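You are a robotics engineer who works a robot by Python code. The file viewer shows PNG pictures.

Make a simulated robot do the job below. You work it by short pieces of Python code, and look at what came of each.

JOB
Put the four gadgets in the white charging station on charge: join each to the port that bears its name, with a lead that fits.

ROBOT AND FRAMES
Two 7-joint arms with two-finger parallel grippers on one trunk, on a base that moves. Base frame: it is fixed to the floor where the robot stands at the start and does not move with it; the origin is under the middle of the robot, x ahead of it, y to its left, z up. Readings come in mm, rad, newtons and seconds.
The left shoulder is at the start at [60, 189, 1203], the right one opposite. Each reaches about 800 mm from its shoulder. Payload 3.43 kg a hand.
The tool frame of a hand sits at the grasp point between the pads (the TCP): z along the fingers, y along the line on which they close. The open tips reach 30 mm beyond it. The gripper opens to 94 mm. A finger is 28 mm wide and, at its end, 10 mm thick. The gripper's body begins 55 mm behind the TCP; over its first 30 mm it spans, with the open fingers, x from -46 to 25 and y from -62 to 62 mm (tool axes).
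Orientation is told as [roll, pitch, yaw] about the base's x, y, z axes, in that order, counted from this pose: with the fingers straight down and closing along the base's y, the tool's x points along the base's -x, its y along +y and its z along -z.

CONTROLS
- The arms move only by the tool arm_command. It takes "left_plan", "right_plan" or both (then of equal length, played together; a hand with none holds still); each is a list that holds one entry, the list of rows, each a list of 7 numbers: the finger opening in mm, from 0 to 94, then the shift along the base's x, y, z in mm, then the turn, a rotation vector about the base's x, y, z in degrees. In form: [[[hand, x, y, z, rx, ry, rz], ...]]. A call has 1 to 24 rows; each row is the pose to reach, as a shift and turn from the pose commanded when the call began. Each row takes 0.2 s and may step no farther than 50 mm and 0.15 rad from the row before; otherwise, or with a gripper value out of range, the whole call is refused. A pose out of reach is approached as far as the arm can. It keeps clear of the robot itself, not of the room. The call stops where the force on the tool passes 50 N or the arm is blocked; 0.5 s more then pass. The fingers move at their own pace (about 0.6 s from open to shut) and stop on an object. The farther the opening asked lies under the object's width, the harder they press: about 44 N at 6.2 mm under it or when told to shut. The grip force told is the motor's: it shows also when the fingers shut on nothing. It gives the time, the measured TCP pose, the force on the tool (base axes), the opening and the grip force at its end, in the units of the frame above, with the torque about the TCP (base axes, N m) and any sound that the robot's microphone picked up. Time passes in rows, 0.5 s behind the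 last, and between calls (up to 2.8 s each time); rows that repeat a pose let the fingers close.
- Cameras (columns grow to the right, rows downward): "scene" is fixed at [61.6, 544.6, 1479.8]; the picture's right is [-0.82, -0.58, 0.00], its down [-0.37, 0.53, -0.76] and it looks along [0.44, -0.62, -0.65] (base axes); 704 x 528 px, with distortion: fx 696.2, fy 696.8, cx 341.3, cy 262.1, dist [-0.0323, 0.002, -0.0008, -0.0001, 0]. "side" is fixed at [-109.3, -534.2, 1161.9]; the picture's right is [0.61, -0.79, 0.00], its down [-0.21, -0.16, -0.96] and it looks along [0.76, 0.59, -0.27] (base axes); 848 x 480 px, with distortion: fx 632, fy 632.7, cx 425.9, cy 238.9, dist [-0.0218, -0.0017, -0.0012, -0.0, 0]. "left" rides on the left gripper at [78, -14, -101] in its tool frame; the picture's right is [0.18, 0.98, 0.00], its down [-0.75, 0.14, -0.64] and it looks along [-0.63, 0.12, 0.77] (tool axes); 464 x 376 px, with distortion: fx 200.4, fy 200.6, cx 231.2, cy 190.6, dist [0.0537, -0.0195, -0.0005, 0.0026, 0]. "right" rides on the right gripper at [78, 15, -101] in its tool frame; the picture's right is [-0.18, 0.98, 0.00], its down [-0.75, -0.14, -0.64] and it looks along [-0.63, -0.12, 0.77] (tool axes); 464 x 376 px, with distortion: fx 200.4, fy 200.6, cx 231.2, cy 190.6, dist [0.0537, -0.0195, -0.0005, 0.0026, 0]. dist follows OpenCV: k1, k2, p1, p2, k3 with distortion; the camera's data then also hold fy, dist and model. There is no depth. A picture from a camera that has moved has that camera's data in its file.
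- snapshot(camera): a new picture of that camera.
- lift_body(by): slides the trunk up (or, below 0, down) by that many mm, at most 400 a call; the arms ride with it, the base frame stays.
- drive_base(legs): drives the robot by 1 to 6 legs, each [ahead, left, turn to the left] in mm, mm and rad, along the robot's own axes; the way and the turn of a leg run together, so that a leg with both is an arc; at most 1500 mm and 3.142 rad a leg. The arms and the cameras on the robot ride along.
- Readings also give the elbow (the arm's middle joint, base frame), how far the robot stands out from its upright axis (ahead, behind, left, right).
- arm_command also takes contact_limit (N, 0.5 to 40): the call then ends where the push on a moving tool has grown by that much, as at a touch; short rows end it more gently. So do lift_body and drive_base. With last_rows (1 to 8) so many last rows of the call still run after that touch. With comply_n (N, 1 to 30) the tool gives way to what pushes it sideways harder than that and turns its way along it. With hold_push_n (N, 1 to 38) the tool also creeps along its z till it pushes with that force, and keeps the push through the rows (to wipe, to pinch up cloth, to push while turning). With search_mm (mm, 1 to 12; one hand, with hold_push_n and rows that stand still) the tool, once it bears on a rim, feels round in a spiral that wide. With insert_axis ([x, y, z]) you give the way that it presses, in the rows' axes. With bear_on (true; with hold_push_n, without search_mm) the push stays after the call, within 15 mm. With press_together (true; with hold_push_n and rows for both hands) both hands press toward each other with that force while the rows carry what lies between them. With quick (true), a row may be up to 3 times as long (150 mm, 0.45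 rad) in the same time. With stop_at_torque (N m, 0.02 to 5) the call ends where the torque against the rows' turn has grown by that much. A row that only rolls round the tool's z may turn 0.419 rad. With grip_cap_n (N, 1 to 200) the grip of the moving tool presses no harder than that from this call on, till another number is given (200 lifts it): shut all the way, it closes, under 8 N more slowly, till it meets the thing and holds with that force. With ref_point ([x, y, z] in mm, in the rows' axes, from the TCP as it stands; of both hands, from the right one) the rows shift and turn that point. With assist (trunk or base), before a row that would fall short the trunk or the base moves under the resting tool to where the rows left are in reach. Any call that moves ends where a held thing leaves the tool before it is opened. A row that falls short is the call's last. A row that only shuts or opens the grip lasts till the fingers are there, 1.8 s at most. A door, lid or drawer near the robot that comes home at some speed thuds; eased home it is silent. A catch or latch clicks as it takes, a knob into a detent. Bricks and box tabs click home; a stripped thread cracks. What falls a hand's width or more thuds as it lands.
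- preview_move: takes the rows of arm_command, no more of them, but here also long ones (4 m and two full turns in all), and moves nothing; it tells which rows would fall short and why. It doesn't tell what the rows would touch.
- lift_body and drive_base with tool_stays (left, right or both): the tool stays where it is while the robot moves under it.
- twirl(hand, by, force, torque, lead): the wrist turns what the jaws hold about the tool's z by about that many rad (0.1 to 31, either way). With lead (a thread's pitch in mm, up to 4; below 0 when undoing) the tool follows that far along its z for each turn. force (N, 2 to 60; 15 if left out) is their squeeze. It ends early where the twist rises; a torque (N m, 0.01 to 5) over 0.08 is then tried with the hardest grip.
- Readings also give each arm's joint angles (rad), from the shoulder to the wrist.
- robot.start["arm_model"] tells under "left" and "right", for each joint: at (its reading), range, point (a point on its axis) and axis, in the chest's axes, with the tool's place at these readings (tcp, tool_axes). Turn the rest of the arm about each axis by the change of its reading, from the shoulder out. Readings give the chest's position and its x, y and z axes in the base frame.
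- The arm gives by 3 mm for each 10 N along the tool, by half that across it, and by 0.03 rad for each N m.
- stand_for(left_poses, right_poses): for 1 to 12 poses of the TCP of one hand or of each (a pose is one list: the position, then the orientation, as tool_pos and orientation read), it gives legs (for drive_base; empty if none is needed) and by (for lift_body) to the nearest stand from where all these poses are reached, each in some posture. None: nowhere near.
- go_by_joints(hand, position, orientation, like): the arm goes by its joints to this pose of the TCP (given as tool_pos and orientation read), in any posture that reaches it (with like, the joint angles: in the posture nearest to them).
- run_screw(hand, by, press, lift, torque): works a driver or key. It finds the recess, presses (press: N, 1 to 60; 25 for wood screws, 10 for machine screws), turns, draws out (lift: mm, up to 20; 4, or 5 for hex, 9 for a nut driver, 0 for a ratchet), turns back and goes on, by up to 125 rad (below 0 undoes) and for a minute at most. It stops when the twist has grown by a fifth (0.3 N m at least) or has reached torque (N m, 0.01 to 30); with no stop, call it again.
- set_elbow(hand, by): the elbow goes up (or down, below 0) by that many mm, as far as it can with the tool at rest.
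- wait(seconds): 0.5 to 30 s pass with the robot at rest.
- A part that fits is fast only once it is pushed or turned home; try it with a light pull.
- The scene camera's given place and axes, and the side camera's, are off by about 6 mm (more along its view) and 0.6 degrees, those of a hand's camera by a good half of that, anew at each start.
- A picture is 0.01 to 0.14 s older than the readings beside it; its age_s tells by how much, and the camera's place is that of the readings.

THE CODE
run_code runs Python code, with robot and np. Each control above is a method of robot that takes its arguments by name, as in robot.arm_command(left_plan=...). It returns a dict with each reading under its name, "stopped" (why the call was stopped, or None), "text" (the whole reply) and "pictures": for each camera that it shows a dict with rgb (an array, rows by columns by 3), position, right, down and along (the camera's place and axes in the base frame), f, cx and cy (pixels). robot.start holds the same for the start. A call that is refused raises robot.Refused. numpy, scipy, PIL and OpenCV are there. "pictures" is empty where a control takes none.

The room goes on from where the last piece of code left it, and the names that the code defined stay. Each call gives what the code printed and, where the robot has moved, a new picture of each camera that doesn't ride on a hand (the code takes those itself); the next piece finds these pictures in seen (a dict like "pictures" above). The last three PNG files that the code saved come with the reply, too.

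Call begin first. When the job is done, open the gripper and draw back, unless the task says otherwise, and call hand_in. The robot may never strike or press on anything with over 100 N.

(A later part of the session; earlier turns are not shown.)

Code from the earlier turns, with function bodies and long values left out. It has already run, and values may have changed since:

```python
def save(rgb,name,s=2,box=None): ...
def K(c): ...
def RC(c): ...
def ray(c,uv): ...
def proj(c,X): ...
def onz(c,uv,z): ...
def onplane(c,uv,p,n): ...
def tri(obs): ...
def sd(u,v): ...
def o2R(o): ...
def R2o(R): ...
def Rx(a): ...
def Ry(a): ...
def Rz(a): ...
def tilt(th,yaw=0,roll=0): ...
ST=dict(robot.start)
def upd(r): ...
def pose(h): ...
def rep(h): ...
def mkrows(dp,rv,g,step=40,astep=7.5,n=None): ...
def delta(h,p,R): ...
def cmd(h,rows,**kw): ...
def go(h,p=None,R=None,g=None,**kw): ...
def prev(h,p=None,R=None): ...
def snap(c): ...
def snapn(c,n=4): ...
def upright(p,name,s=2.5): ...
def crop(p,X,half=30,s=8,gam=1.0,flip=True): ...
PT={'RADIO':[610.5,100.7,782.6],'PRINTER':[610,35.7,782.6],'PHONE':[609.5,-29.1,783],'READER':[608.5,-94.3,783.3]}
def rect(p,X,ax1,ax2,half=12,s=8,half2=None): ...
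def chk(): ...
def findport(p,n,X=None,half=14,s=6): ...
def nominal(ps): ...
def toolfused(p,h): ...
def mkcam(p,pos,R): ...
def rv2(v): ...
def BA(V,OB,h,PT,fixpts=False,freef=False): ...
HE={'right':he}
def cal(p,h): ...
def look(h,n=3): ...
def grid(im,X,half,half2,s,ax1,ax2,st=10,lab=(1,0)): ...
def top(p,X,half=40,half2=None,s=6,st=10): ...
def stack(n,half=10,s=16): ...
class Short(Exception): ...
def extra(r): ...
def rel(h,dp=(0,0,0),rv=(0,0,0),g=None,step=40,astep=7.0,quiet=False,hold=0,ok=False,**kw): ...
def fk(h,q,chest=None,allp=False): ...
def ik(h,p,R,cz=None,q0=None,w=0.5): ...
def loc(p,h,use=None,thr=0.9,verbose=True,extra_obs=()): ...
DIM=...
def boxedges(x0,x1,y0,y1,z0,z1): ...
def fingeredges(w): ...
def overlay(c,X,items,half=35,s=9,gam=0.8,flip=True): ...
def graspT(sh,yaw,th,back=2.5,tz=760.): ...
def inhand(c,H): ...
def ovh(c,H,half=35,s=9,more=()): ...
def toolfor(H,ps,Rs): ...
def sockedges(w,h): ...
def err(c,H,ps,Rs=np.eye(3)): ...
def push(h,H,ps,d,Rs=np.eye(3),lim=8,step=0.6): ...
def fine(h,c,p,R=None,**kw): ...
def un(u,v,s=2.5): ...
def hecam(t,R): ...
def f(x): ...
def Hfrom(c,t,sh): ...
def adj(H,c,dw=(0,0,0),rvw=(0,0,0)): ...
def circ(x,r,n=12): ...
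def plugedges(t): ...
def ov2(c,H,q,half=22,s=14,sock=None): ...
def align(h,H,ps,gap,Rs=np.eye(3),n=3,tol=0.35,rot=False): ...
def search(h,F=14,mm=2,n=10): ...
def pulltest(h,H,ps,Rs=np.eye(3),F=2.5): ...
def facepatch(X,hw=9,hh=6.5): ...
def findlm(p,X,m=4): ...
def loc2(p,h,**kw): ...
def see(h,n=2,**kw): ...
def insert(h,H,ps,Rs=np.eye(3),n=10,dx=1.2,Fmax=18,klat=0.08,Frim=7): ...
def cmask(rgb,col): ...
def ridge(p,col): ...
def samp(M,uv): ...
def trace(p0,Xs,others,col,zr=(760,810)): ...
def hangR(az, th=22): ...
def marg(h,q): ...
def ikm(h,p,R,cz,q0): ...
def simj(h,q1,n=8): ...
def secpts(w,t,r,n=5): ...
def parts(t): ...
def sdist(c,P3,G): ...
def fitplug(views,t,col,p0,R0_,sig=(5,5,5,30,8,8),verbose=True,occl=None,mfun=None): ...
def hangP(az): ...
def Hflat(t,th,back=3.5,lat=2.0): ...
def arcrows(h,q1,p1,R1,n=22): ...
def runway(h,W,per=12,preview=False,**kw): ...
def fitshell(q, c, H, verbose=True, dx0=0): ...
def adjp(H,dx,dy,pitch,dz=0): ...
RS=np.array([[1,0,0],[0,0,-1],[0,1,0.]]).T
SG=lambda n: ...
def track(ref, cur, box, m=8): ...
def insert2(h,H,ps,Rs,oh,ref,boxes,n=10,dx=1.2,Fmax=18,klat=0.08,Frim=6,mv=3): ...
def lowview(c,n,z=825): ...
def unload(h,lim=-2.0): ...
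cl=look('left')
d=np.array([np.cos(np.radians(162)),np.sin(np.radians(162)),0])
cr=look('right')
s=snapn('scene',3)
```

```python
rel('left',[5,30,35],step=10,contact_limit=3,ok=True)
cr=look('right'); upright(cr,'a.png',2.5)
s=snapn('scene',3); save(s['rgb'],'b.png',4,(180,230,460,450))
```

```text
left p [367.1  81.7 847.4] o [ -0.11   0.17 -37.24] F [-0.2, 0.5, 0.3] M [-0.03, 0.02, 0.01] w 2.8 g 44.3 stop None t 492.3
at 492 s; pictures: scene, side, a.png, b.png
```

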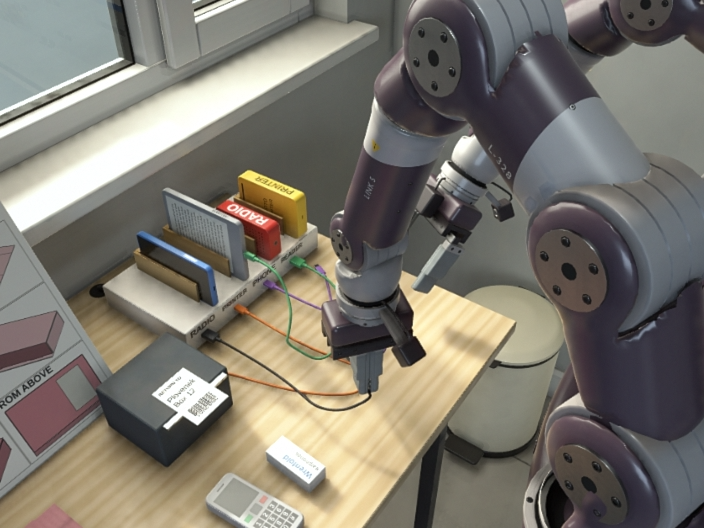

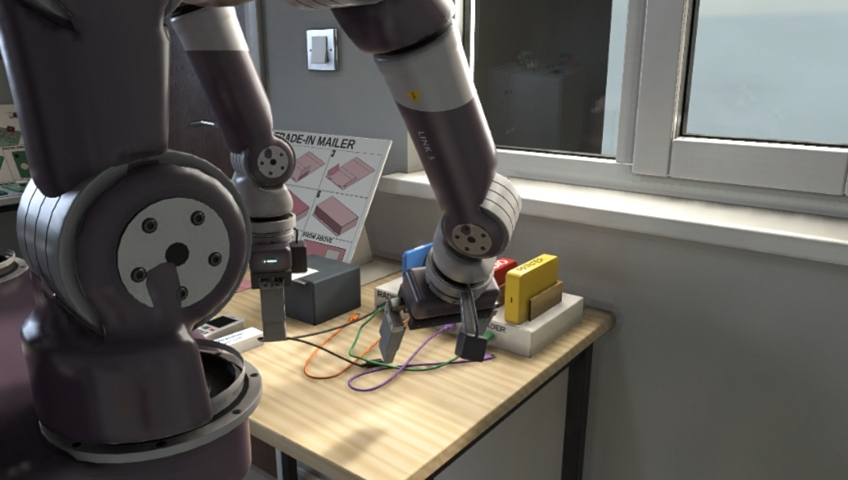

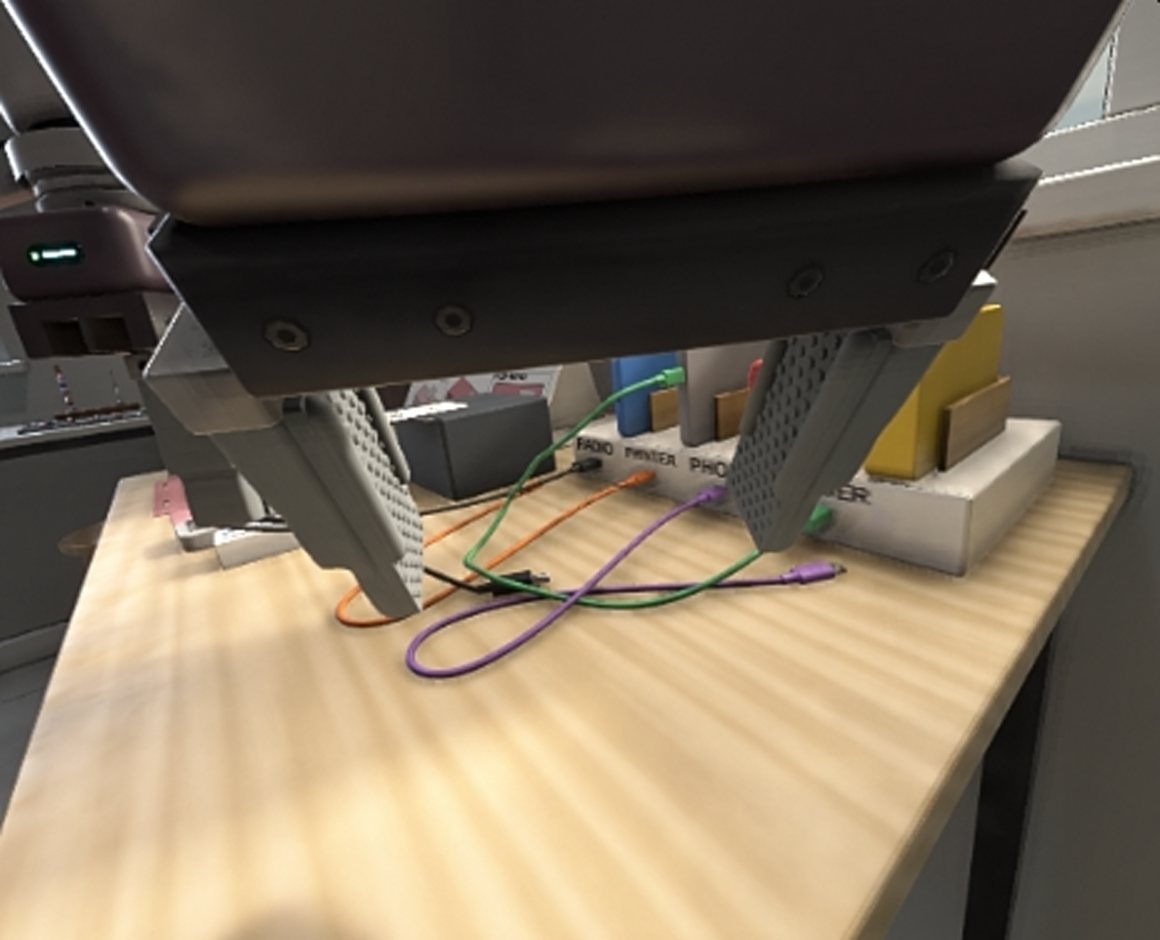

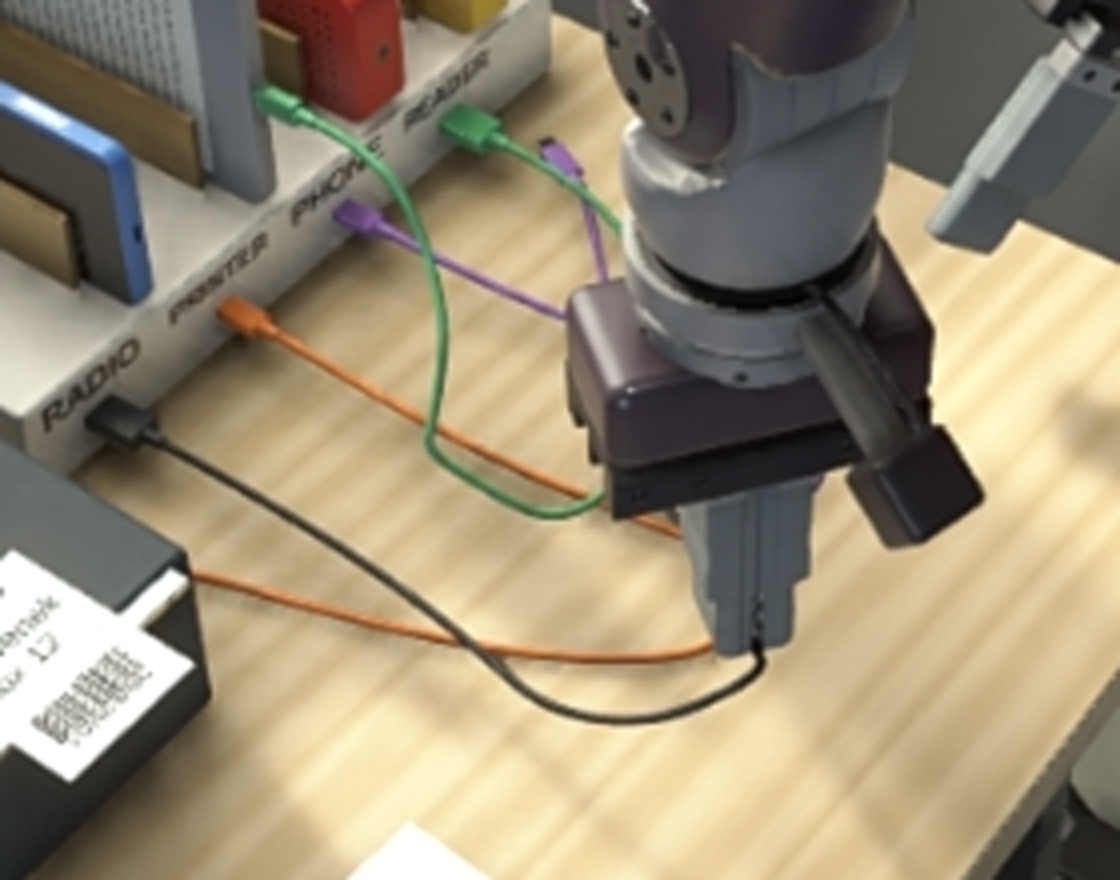

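```python
rel('left',[8,10,35],step=10,contact_limit=3,ok=True)
cr=look('right'); upright(cr,'a.png',2)
rel('left',[12,-5,35],step=10,contact_limit=3,ok=True)
cr=look('right'); upright(cr,'b.png',2)
```

```text
left p [372.6  90.9 883. ] o [ -0.11   0.29 -37.3 ] F [0.3, 0.2, 0.0] M [0.0, 0.02, -0.03] w 2.8 g 44.3 stop None t 494.1
left p [387.3  87.4 916.4] o [ -0.11   0.17 -37.24] F [-0.1, -0.1, -0.3] M [0.02, 0.01, 0.01] w 2.8 g 43.8 stop None t 496.0
at 496 s; pictures: scene, side, a.png, b.png
```

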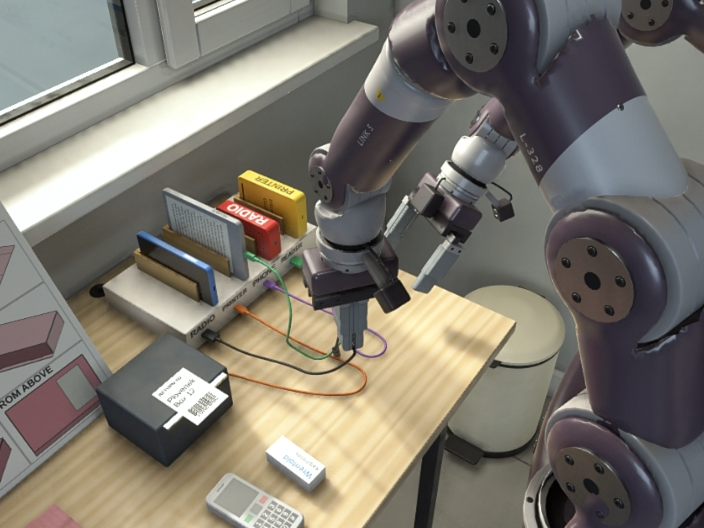

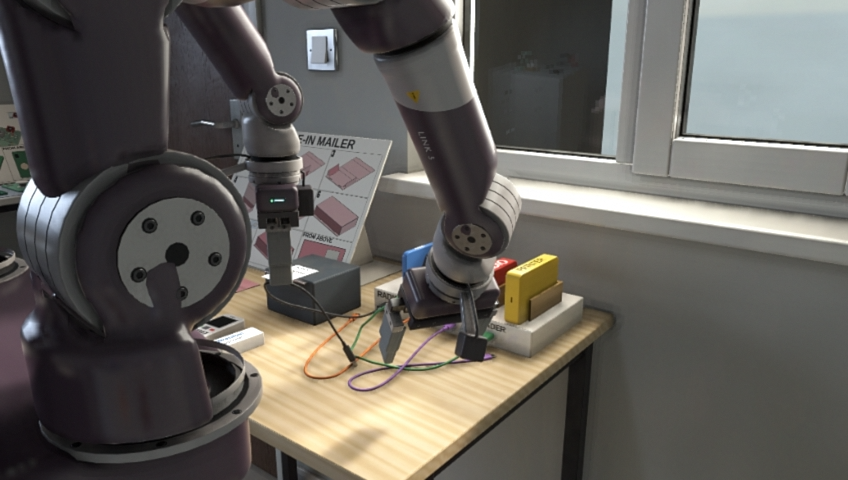

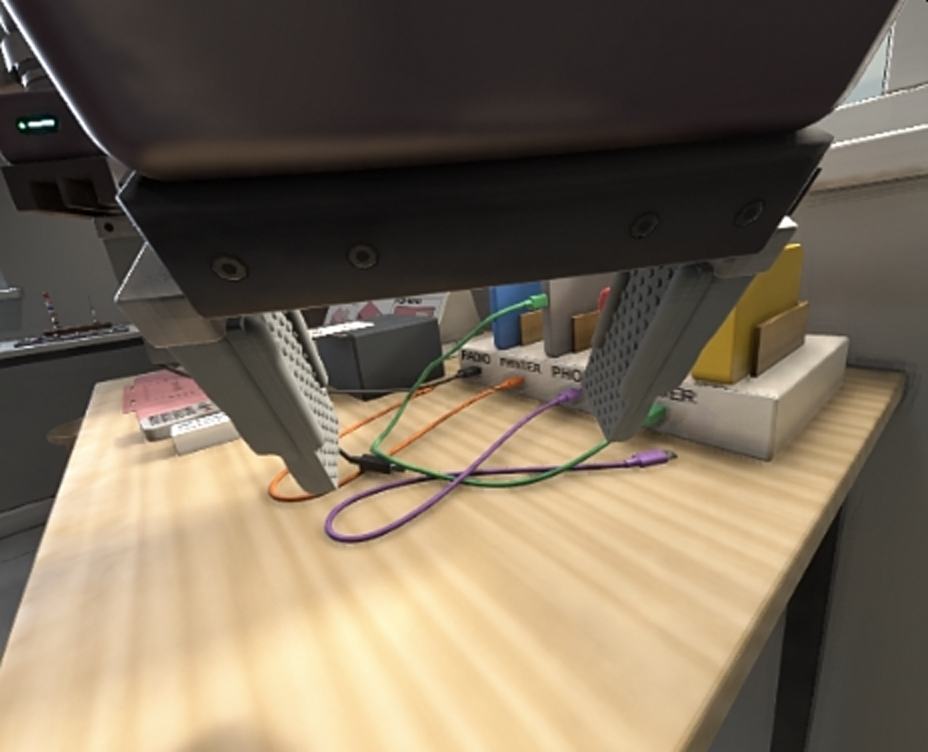

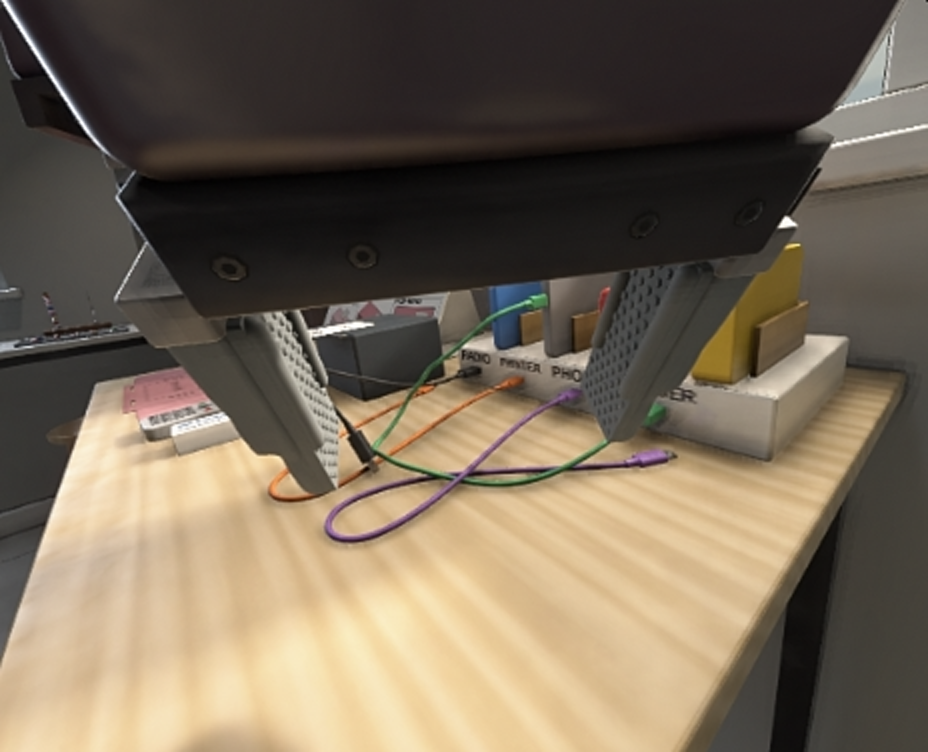

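```python
print(DIM,RS,HE)
rel('right',[0,-30,40])
go('right',[450,-230,940],tilt(15,10),g=26)
rel('left',[15,-5,35],step=15,contact_limit=3)
```

```text
{'A': {'sl': 12, 'sw': 12, 'st': 4.5, 'bl': 21.5, 'bw': 15.5, 'bt': 7.5}, 'C': {'sl': 7, 'sw': 8.3, 'st': 2.4, 'bl': 18, 'bw': 10.7, 'bt': 6}, 'B': {'sl': 9.5, 'sw': 5.5, 'st': 5.5, 'bl': 22, 'bw': 9, 'bt': 9}} [[ 1.  0.  0.]
 [ 0.  0.  1.]
 [ 0. -1.  0.]] {'right': (array([ 75.59,  15.78, -99.37]), array([[-0.18, -0.75, -0.63],
       [ 0.98, -0.14, -0.12],
       [ 0.  , -0.64,  0.77]])), 'left': (array([ 73.59, -13.98, -95.4 ]), array([[ 0.18, -0.75, -0.63],
       [ 0.98,  0.14,  0.12],
       [-0.  , -0.65,  0.76]]))}
right p [ 428.  -158.9  900.2] o [  0.06 -35.07  59.64] F [-0.2, 0.0, 0.0] M [-0.01, 0.0, 0.0] w 93.4 g 0.0 stop None t 497.0
right p [ 452.4 -230.9  940.7] o [ -0.23 -14.78  10.26] F [0.1, -0.1, 0.3] M [0.01, -0.02, 0.0] w 26.1 g 0.1 stop None t 499.2
left p [400.   84.1 953. ] o [ -0.11   0.17 -37.24] F [-0.5, -0.4, 0.1] M [0.05, 0.0, -0.03] w 2.8 g 44.6 stop None t 501.6
at 502 s; pictures: scene, side
```

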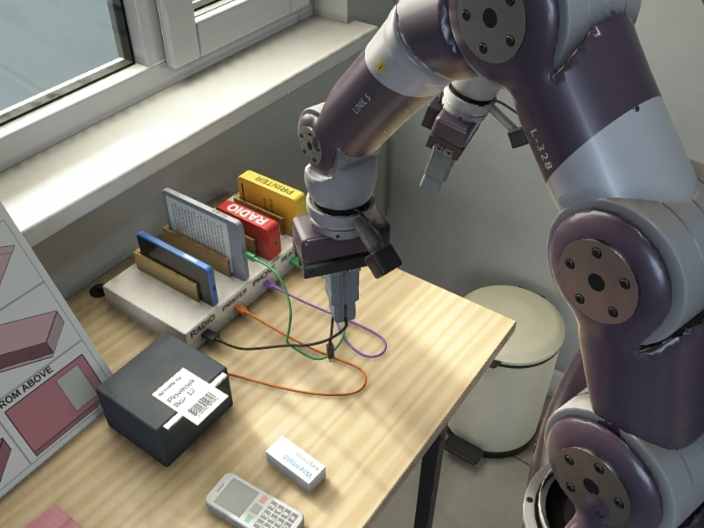

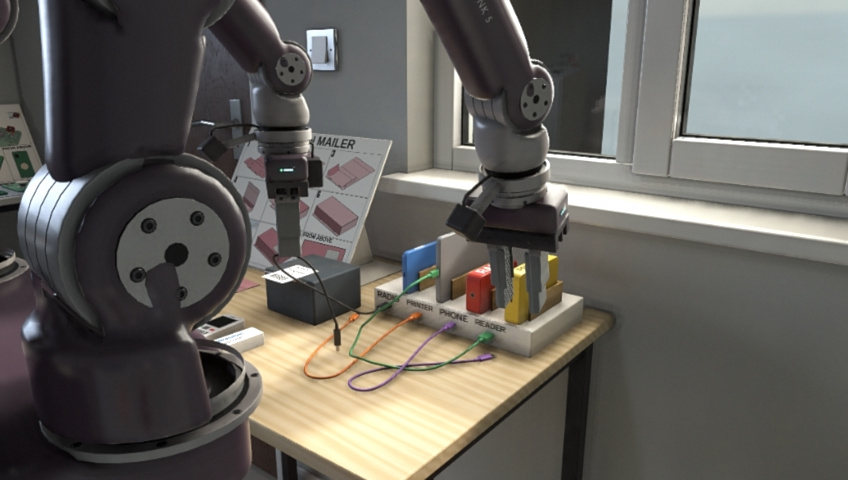

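```python
go('left',[430,70,985],Ry(-10)@tilt(0,-55),step=15,contact_limit=3)
go('left',[478,35,995],Ry(-10)@tilt(0,-60),step=15,contact_limit=3)
q,e,m=ikm('right',[425,-125,905],hangR(40,32),None,[0.17,0.12,1.17,1.73,2.2,0.93,0.12]); print(q,e,m)
simj('right',q)
```

```text
left p [432.4  69.4 981.9] o [  8.31  -5.96 -55.18] F [0.3, -0.5, 0.5] M [0.0, 0.02, 0.01] w 2.8 g 43.5 stop None t 504.0
left p [477.9  34.3 997.5] o [  8.42  -4.93 -60.22] F [-0.4, 0.7, -0.2] M [0.01, 0.01, -0.01] w 2.8 g 43.1 stop None t 507.0
[ 0.2  -0.05  1.12  1.87  2.12  0.9   0.2 ] 0.0003412209853215594 0.064807603195288
  tip [ 458.74 -228.47  913.13] cam [ 338.45 -249.3  1020.  ]
  tip [ 432.9  -199.05  895.09] cam [ 319.3  -209.78 1010.44]
  tip [ 413.91 -168.02  884.3 ] cam [ 310.77 -171.99 1009.49]
  tip [ 403.02 -138.47  879.83] cam [ 312.86 -140.2  1014.72]
  tip [ 400.56 -113.57  880.12] cam [ 324.11 -117.95 1023.16]
  tip [405.74 -96.23 883.18] cam [ 341.7  -107.66 1031.81]
  tip [416.74 -88.79 886.9 ] cam [ 361.9  -110.36 1038.07]
  tip [430.8  -92.76 889.36] cam [ 380.47 -125.6  1040.07]
  tip [ 444.49 -108.65  889.1 ] cam [ 393.32 -151.58 1036.97]
at 507 s; pictures: scene, side
```

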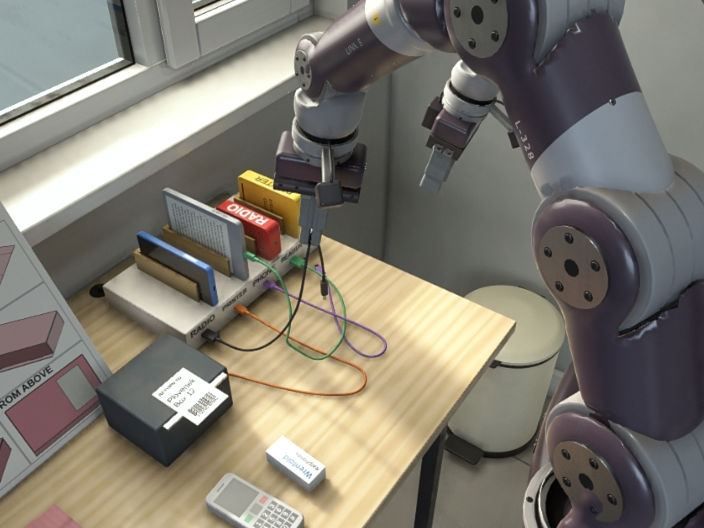

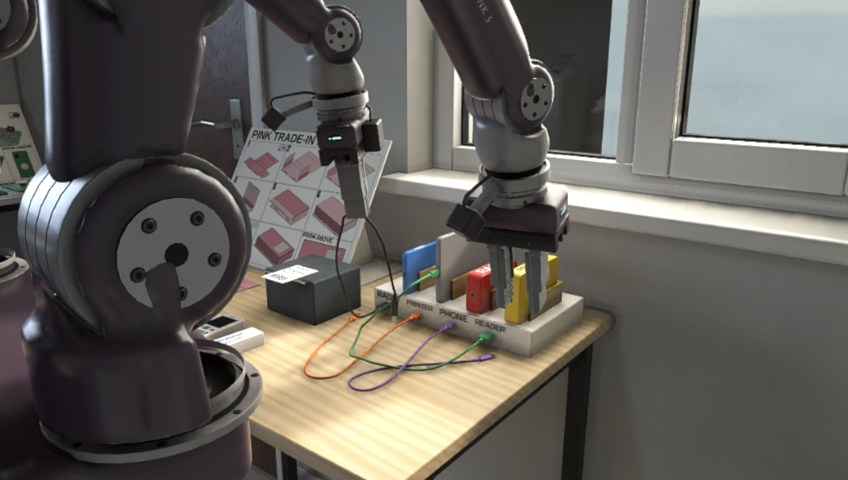

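```python
print(hangR(40,32))
r=robot.go_by_joints(hand='right',position=[425,-125,905],orientation=list(map(float,R2o(hangR(40,32)))),like=list(map(float,q))); upd(r); print(extra(r)); rep('right')
robot.wait(seconds=2)
c1=see('right'); save(c1['rgb'],'a.png',2.5)
```

```text
[[ 0.41  0.64  0.65]
 [ 0.34 -0.77  0.55]
 [ 0.85  0.   -0.53]]
[]
right p [ 423.6 -125.1  903.5] o [  -0.46   58.04 -140.2 ] F [0.0, -0.7, 1.1] M [0.0, 0.0, -0.03] w 26.1 g 0.1 stop None t 510.2
loc right tool [ 427.07 -124.79  905.21] [   0.28   58.25 -139.63] corr [ 2.47 -0.09  0.81 -0.05 -0.34 -0.09] {'printer': 0.03, 'radio': 0.03}
at 513 s; pictures: scene, side, a.png
```

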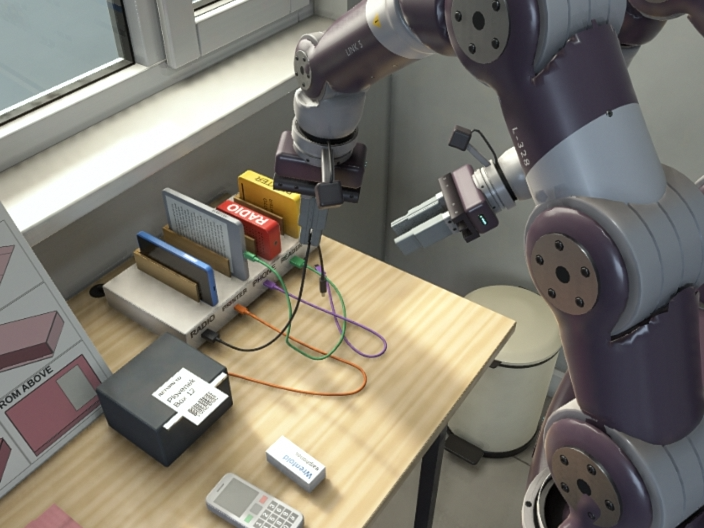

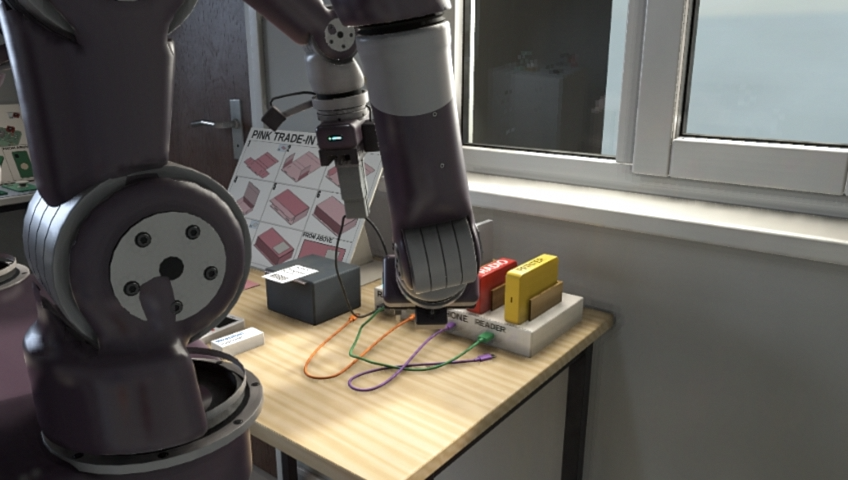

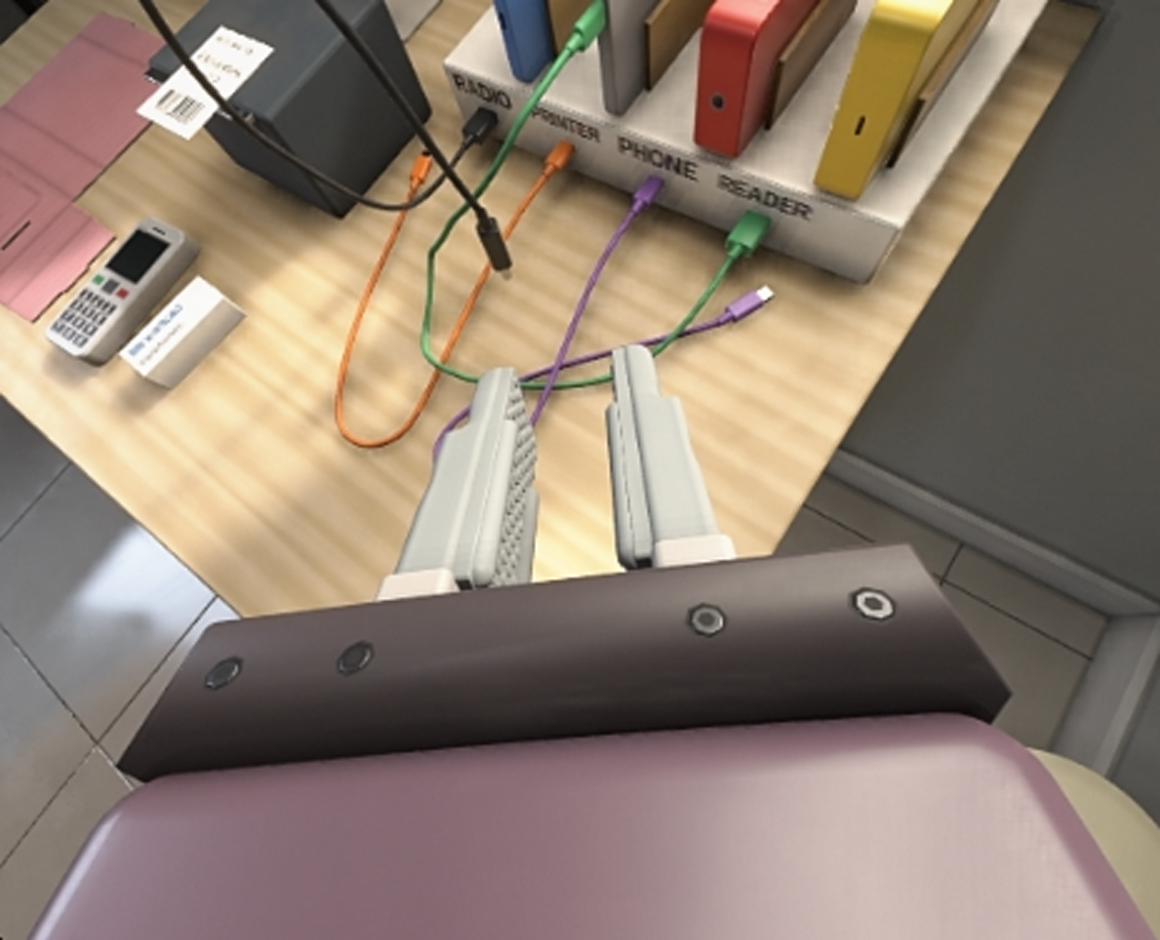

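```python
go('right',[480,-125,885],hangR(50,32)); robot.wait(seconds=1)
c2=see('right',3)
go('right',[420,-55,885],hangR(30,32)); robot.wait(seconds=1)
c3=see('right',3)
cl=see('left',3)
save(c2['rgb'],'a.png',2.5); save(c3['rgb'],'b.png',2.5); upright(cl,'c.png',2.5)
```

```text
right p [ 482.6 -126.9  882.3] o [  -0.23   57.93 -130.29] F [0.0, 0.1, 0.7] M [0.02, -0.03, 0.03] w 26.1 g 0.1 stop None t 513.4
loc right tool [ 484.6  -125.58  883.84] [   0.01   57.97 -130.38] corr [ 1.55  0.48  1.29 -0.03 -0.1  -0.26] {'printer': 0.06, 'radio': 0.05, 't11': 0.07}
right p [419.9 -52.6 888.7] o [   0.86   58.1  -149.43] F [0.4, 0.0, -0.1] M [0.0, 0.02, 0.03] w 26.1 g 0.2 stop None t 515.8
loc right tool [421.55 -53.25 890.  ] [   1.15   58.07 -149.24] corr [ 1.35 -0.63  1.21 -0.14 -0.11 -0.12] {'printer': 0.08, 'radio': 0.04, 't0': 0.04, 't8': 0.01, 't10': 0.14, 't11': 0.1}
loc left tool [477.58  35.73 996.14] [  8.56  -4.93 -60.23] corr [ 0.13  0.88 -0.92  0.1  -0.09 -0.  ] {'phone': 0.1, 't1': 0.06, 't2': 0.03}
at 517 s; pictures: scene, side, a.png, b.png, c.png
```

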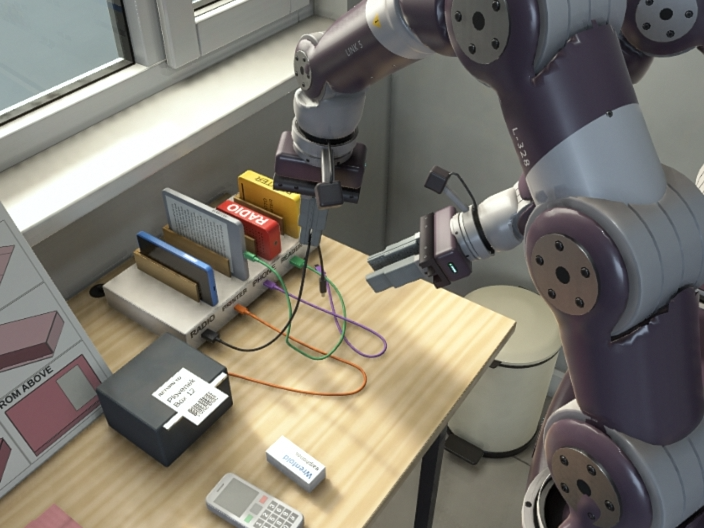

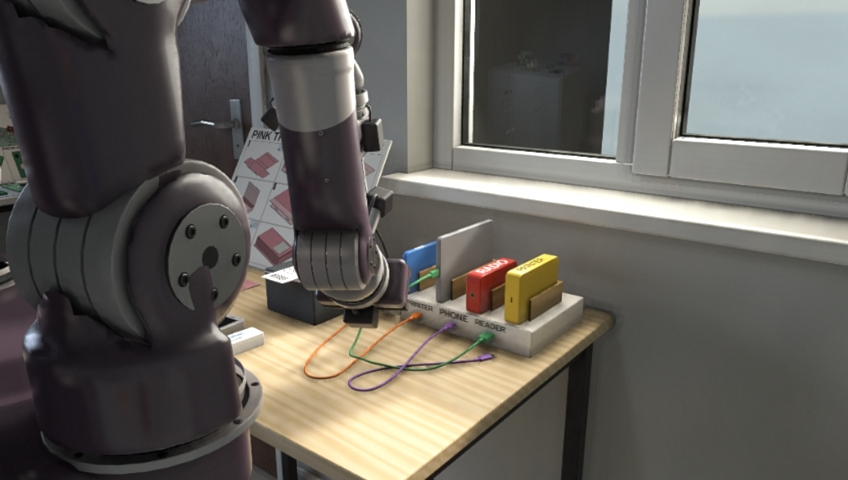

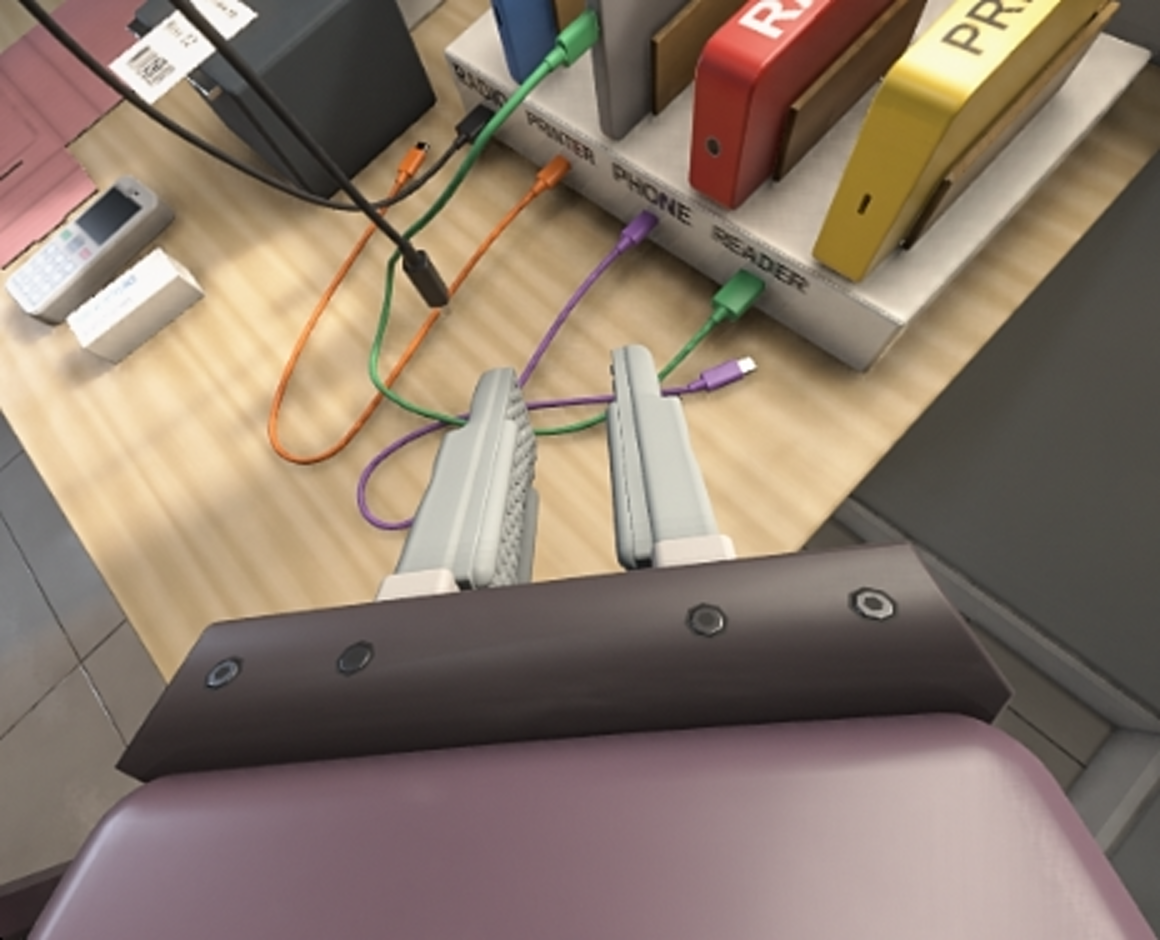

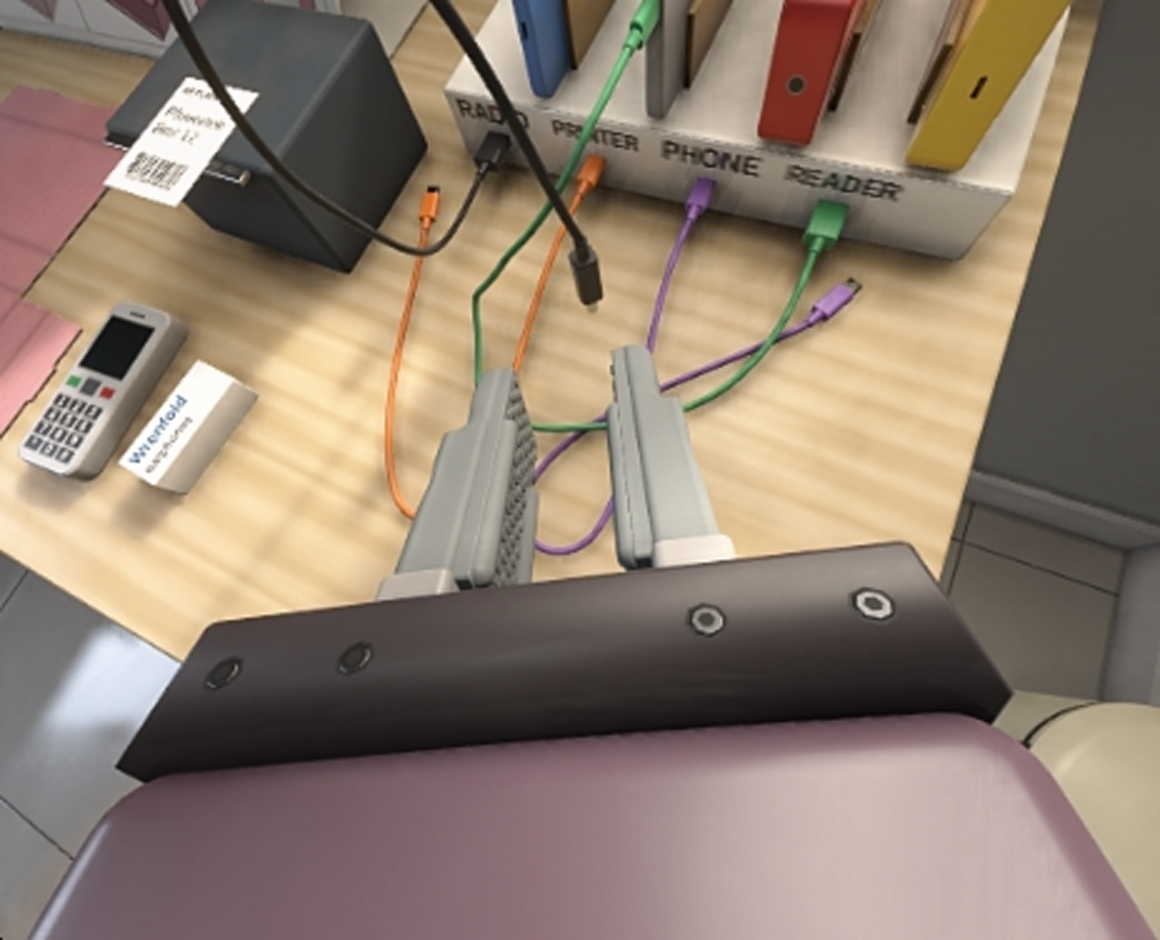

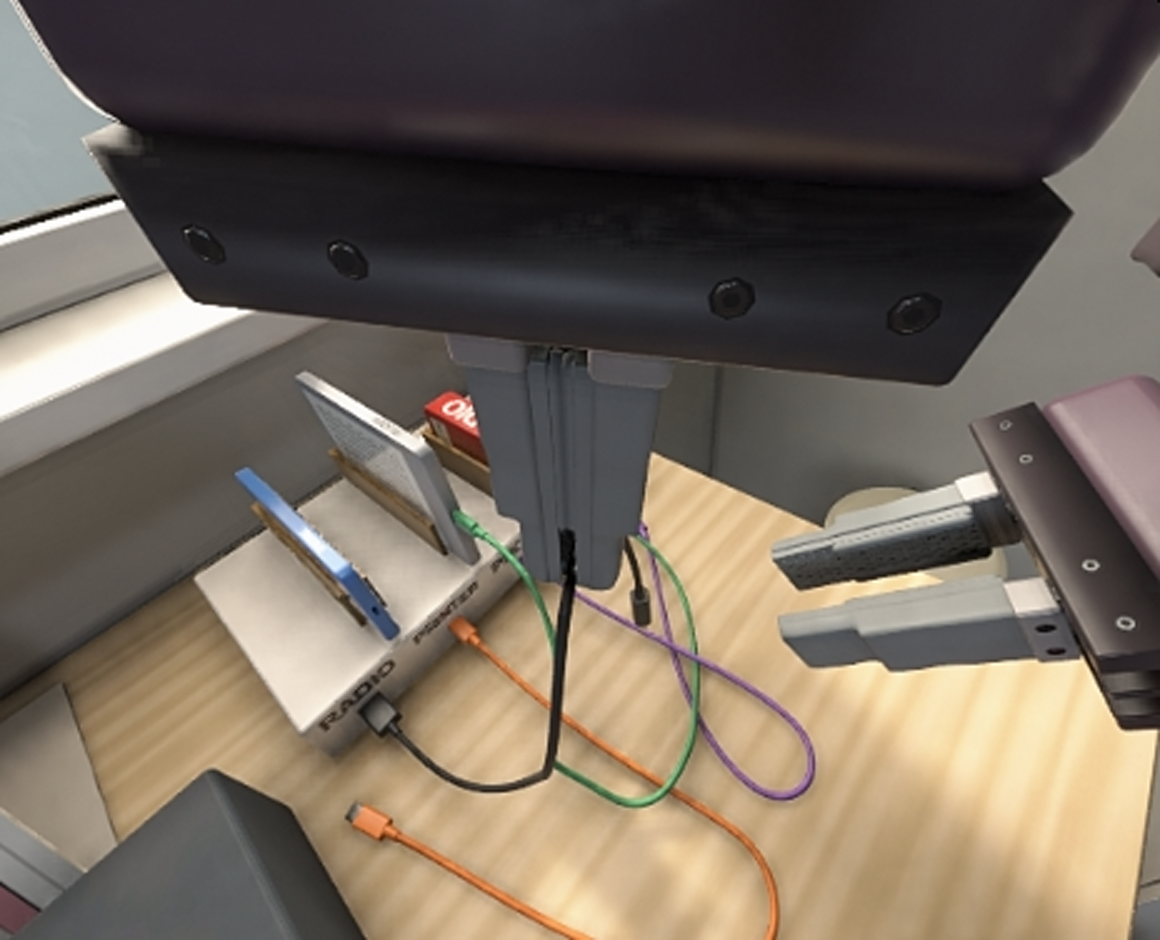

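```python
f2=lambda u,v:np.array([(u+0.5)/2.5-0.5,(v+0.5)/2.5-0.5])
X,e=tri([(c1,f2(494,244)),(c2,f2(426,279)),(c3,f2(587,278)),(cl,un(640,608))]); print(X,e)
DIM['B']['r']=4.49
views=[c1,c2,c3,cl]
best=[]
for bl in (18,20,22,24):
    DIM['B']['bl']=bl
    pp,PR,cost=fitplug(views,'B','black',X-[0,0,bl/2],hangP(40),sig=(5,5,5,0.01,8,8)); best.append((cost,bl,pp,PR))
cost,bl,pp,PR=min(best,key=lambda t:t[0]); DIM['B']['bl']=bl; print(bl)
im=np.hstack([overlay(c,pp-PR[:,0]*8,[(plugedges('B'),pp,PR,(255,0,0))],22,9,flip=(c is cl)) for c in views]); save(im,'a.png',1)
```

```text
[505.07 -12.8  842.79] [[-0.2, 0.3], [0.2, 0.6], [-0.2, -0.8], [0.1, 0.1]]
fit p [504.54 -13.43 832.66] axis [-0.01 -0.03 -1.  ] wide az 39.98505039792148 wide [ 0.77  0.64 -0.03] cost 107.5 grow -0.30 [-0.22  0.02  0.21  0.13 -0.18 -0.06  0.03  0.28]
fit p [504.53 -13.38 832.32] axis [-0.01 -0.03 -1.  ] wide az 39.988256169478475 wide [ 0.77  0.64 -0.03] cost 102.3 grow -0.36 [-0.2   0.09  0.22  0.18 -0.18 -0.12  0.06  0.24]
fit p [504.74 -13.12 831.55] axis [ 0. -0. -1.] wide az 39.999982266795634 wide [0.77 0.64 0.  ] cost 107.2 grow -0.44 [-0.12  0.17  0.23  0.15 -0.13 -0.11  0.12  0.07]
fit p [505.15 -12.65 830.4 ] axis [ 0.03  0.03 -1.  ] wide az 39.989018960199154 wide [0.77 0.64 0.04] cost 126.1 grow -0.52 [-0.03  0.23  0.3   0.1  -0.07 -0.02  0.25 -0.08]
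20
at 517 s; pictures: a.png
```

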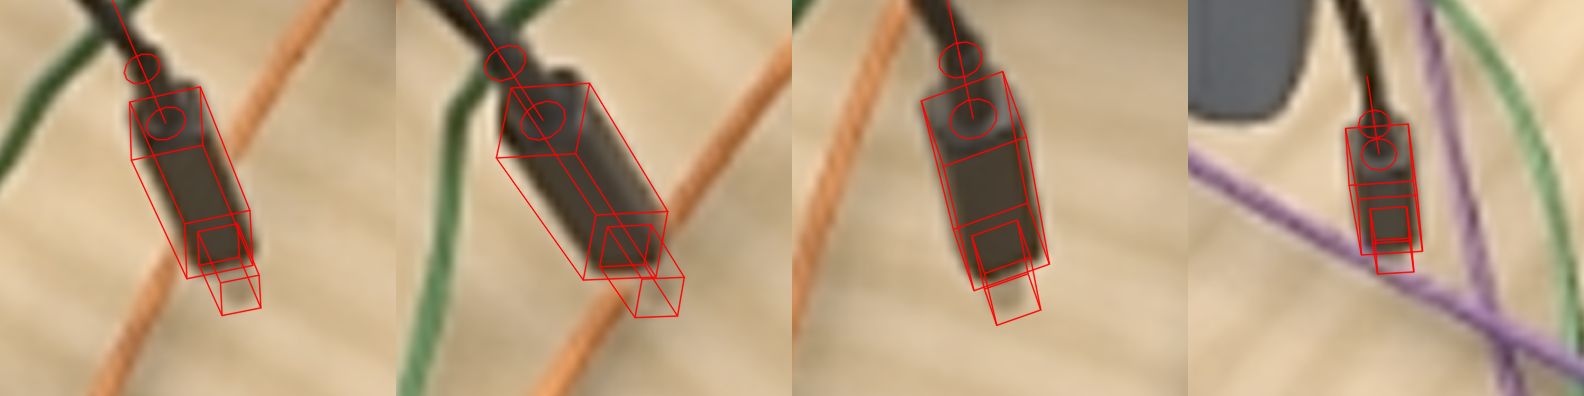

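```python
best=[]
for bw,bt in ((8,8),(9,8),(8,9),(8.5,8.5),(9,7),(7,9)):
  for bl in (19,21):
    DIM['B'].update(bl=bl,bw=bw,bt=bt,r=1.5)
    p_,R_,cost=fitplug(views,'B','black',np.array([504.5,-13.4,832.3]),hangP(30),verbose=False); best.append((cost,bl,bw,bt,p_,R_)); print(bw,bt,bl,p_,R_[:,0],np.degrees(np.arctan2(R_[1,1],R_[0,1])).round(1),round(cost,1))
cost,bl,bw,bt,pp,PR=min(best,key=lambda t:t[0]); DIM['B'].update(bl=bl,bw=bw,bt=bt)
im=np.hstack([overlay(c,pp-PR[:,0]*8,[(plugedges('B'),pp,PR,(255,0,0))],22,9,flip=(c is cl)) for c in views])
im2=np.hstack([overlay(c,pp-PR[:,0]*8,[],22,9,flip=(c is cl)) for c in views]); save(np.vstack([im,im2]),'a.png',1)
```

```text
8 8 19 [504.56 -13.37 832.53] [-0.01 -0.03 -1.  ] 51.8 100.4
8 8 21 [504.77 -13.11 831.8 ] [ 0.   -0.01 -1.  ] 50.7 99.1
9 8 19 [504.63 -13.28 832.6 ] [-0.01 -0.03 -1.  ] 50.4 108.0
9 8 21 [504.84 -13.02 831.87] [ 0.01 -0.01 -1.  ] 49.5 107.2
8 9 19 [504.6  -13.32 832.23] [-0.01 -0.03 -1.  ] 54.1 115.9
8 9 21 [504.73 -13.15 831.61] [ 0.   -0.01 -1.  ] 52.5 107.9
8.5 8.5 19 [504.59 -13.34 832.49] [-0.01 -0.04 -1.  ] 51.7 108.1
8.5 8.5 21 [504.78 -13.1  831.81] [ 0.   -0.01 -1.  ] 50.3 103.9
9 7 19 [504.78 -13.56 832.64] [ 0.   -0.07 -1.  ] 30.5 147.5
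9 7 21 [504.47 -13.37 831.41] [-0.02 -0.04 -1.  ] -11.0 126.8
7 9 19 [504.18 -13.88 832.34] [-0.05 -0.08 -1.  ] 46.1 123.1
7 9 21 [504.36 -13.65 831.78] [-0.03 -0.05 -1.  ] 44.3 116.3
at 517 s; pictures: a.png
```

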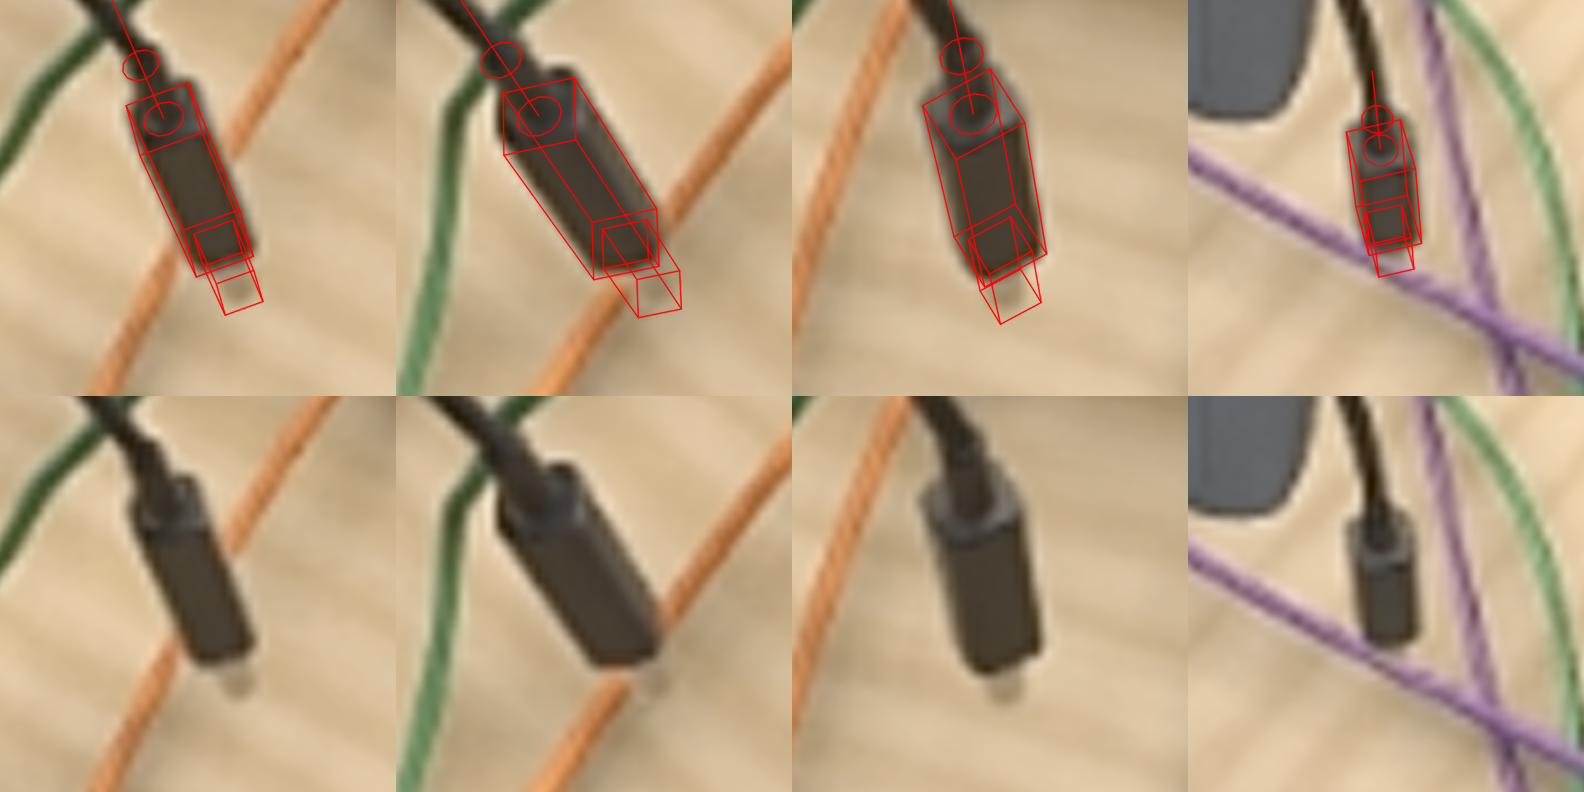

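```python
DIM['B'].update(bl=20,bw=8,bt=8,r=1.5)
pp=np.array([504.7,-13.2,832.1]); az=48
H=Hflat('B',32,6.0,2.0); H['p']=H['p']+[0,-1.0,0]
gp,gR=toolfor(H,pp,hangP(az)); print(gp,np.abs(gR-hangR(az,32)).max())
q0=ST['right_joint angles']
print(ikm('right',gp,gR,None,q0))
ip,iR=toolfor(H,PT['radio'],RS); print(ip,ikm('right',ip,iR,None,[-0.3,0.3,0.8,1.3,-0.4,0.4,0.7]))
dv=Rz(az)@[1,0,0]
go('right',gp-dv*60+[0,0,10],gR,g=26)
go('right',gp-dv*28,gR,g=26)
c4=see('right',3); cl2=see('left',3)
p_,R_,cost=fitplug([c2,c3,c4,cl2],'B','black',pp,hangP(50))
print('tool err',c4['tool'][0]-(gp-dv*28))
save(c4['rgb'],'a.png',2.5); upright(cl2,'b.png',2.5)
```

```text
[494.72 -25.78 865.87] 1.1102230246251565e-16
(array([-0.11,  0.23,  1.11,  1.47,  2.21,  0.78,  0.32]), np.float64(0.0008567995164221957), np.float64(0.17595628892484538))
[592.71 -55.35 850.03] (array([-0.31,  0.53,  0.76,  1.14, -0.77,  0.23,  1.02]), np.float64(0.00046921933061239645), np.float64(0.7283551846923592))
right p [454.1 -71.9 876.8] o [  -0.11   57.87 -131.89] F [0.1, -0.6, -1.0] M [0.0, -0.01, -0.01] w 26.1 g 0.1 stop None t 518.2
right p [475.8 -45.6 865.7] o [   0.     57.98 -132.3 ] F [-0.8, 0.2, 0.2] M [-0.01, -0.03, 0.02] w 26.1 g 0.1 stop None t 518.9
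loc right tool [476.84 -45.12 867.47] [  -0.21   57.91 -132.47] corr [ 1.26  0.28  1.66  0.03  0.11 -0.07] {'radio': 0.09, 't0': 0.04, 't2': 0.03, 't5': 0.02, 't8': 0.02, 't9': 0.06, 't10': 0.03, 't11': 0.06}
loc left tool [477.09  35.41 997.02] [  8.54  -4.9  -60.24] corr [ 0.09  0.35 -0.29  0.11 -0.06 -0.01] {'phone': 0.03, 't1': 0.04, 't2': 0.04}
fit p [504.55 -13.21 832.33] axis [ 0.01 -0.   -1.  ] wide az 52.16911774661967 wide [0.61 0.79 0.  ] cost 103.5 grow -0.42 [ 0.04  0.33 -0.15 -0.16  0.03  0.02  0.08  0.05]
tool err [0.85 1.46 1.6 ]
at 519 s; pictures: scene, side, a.png, b.png
```

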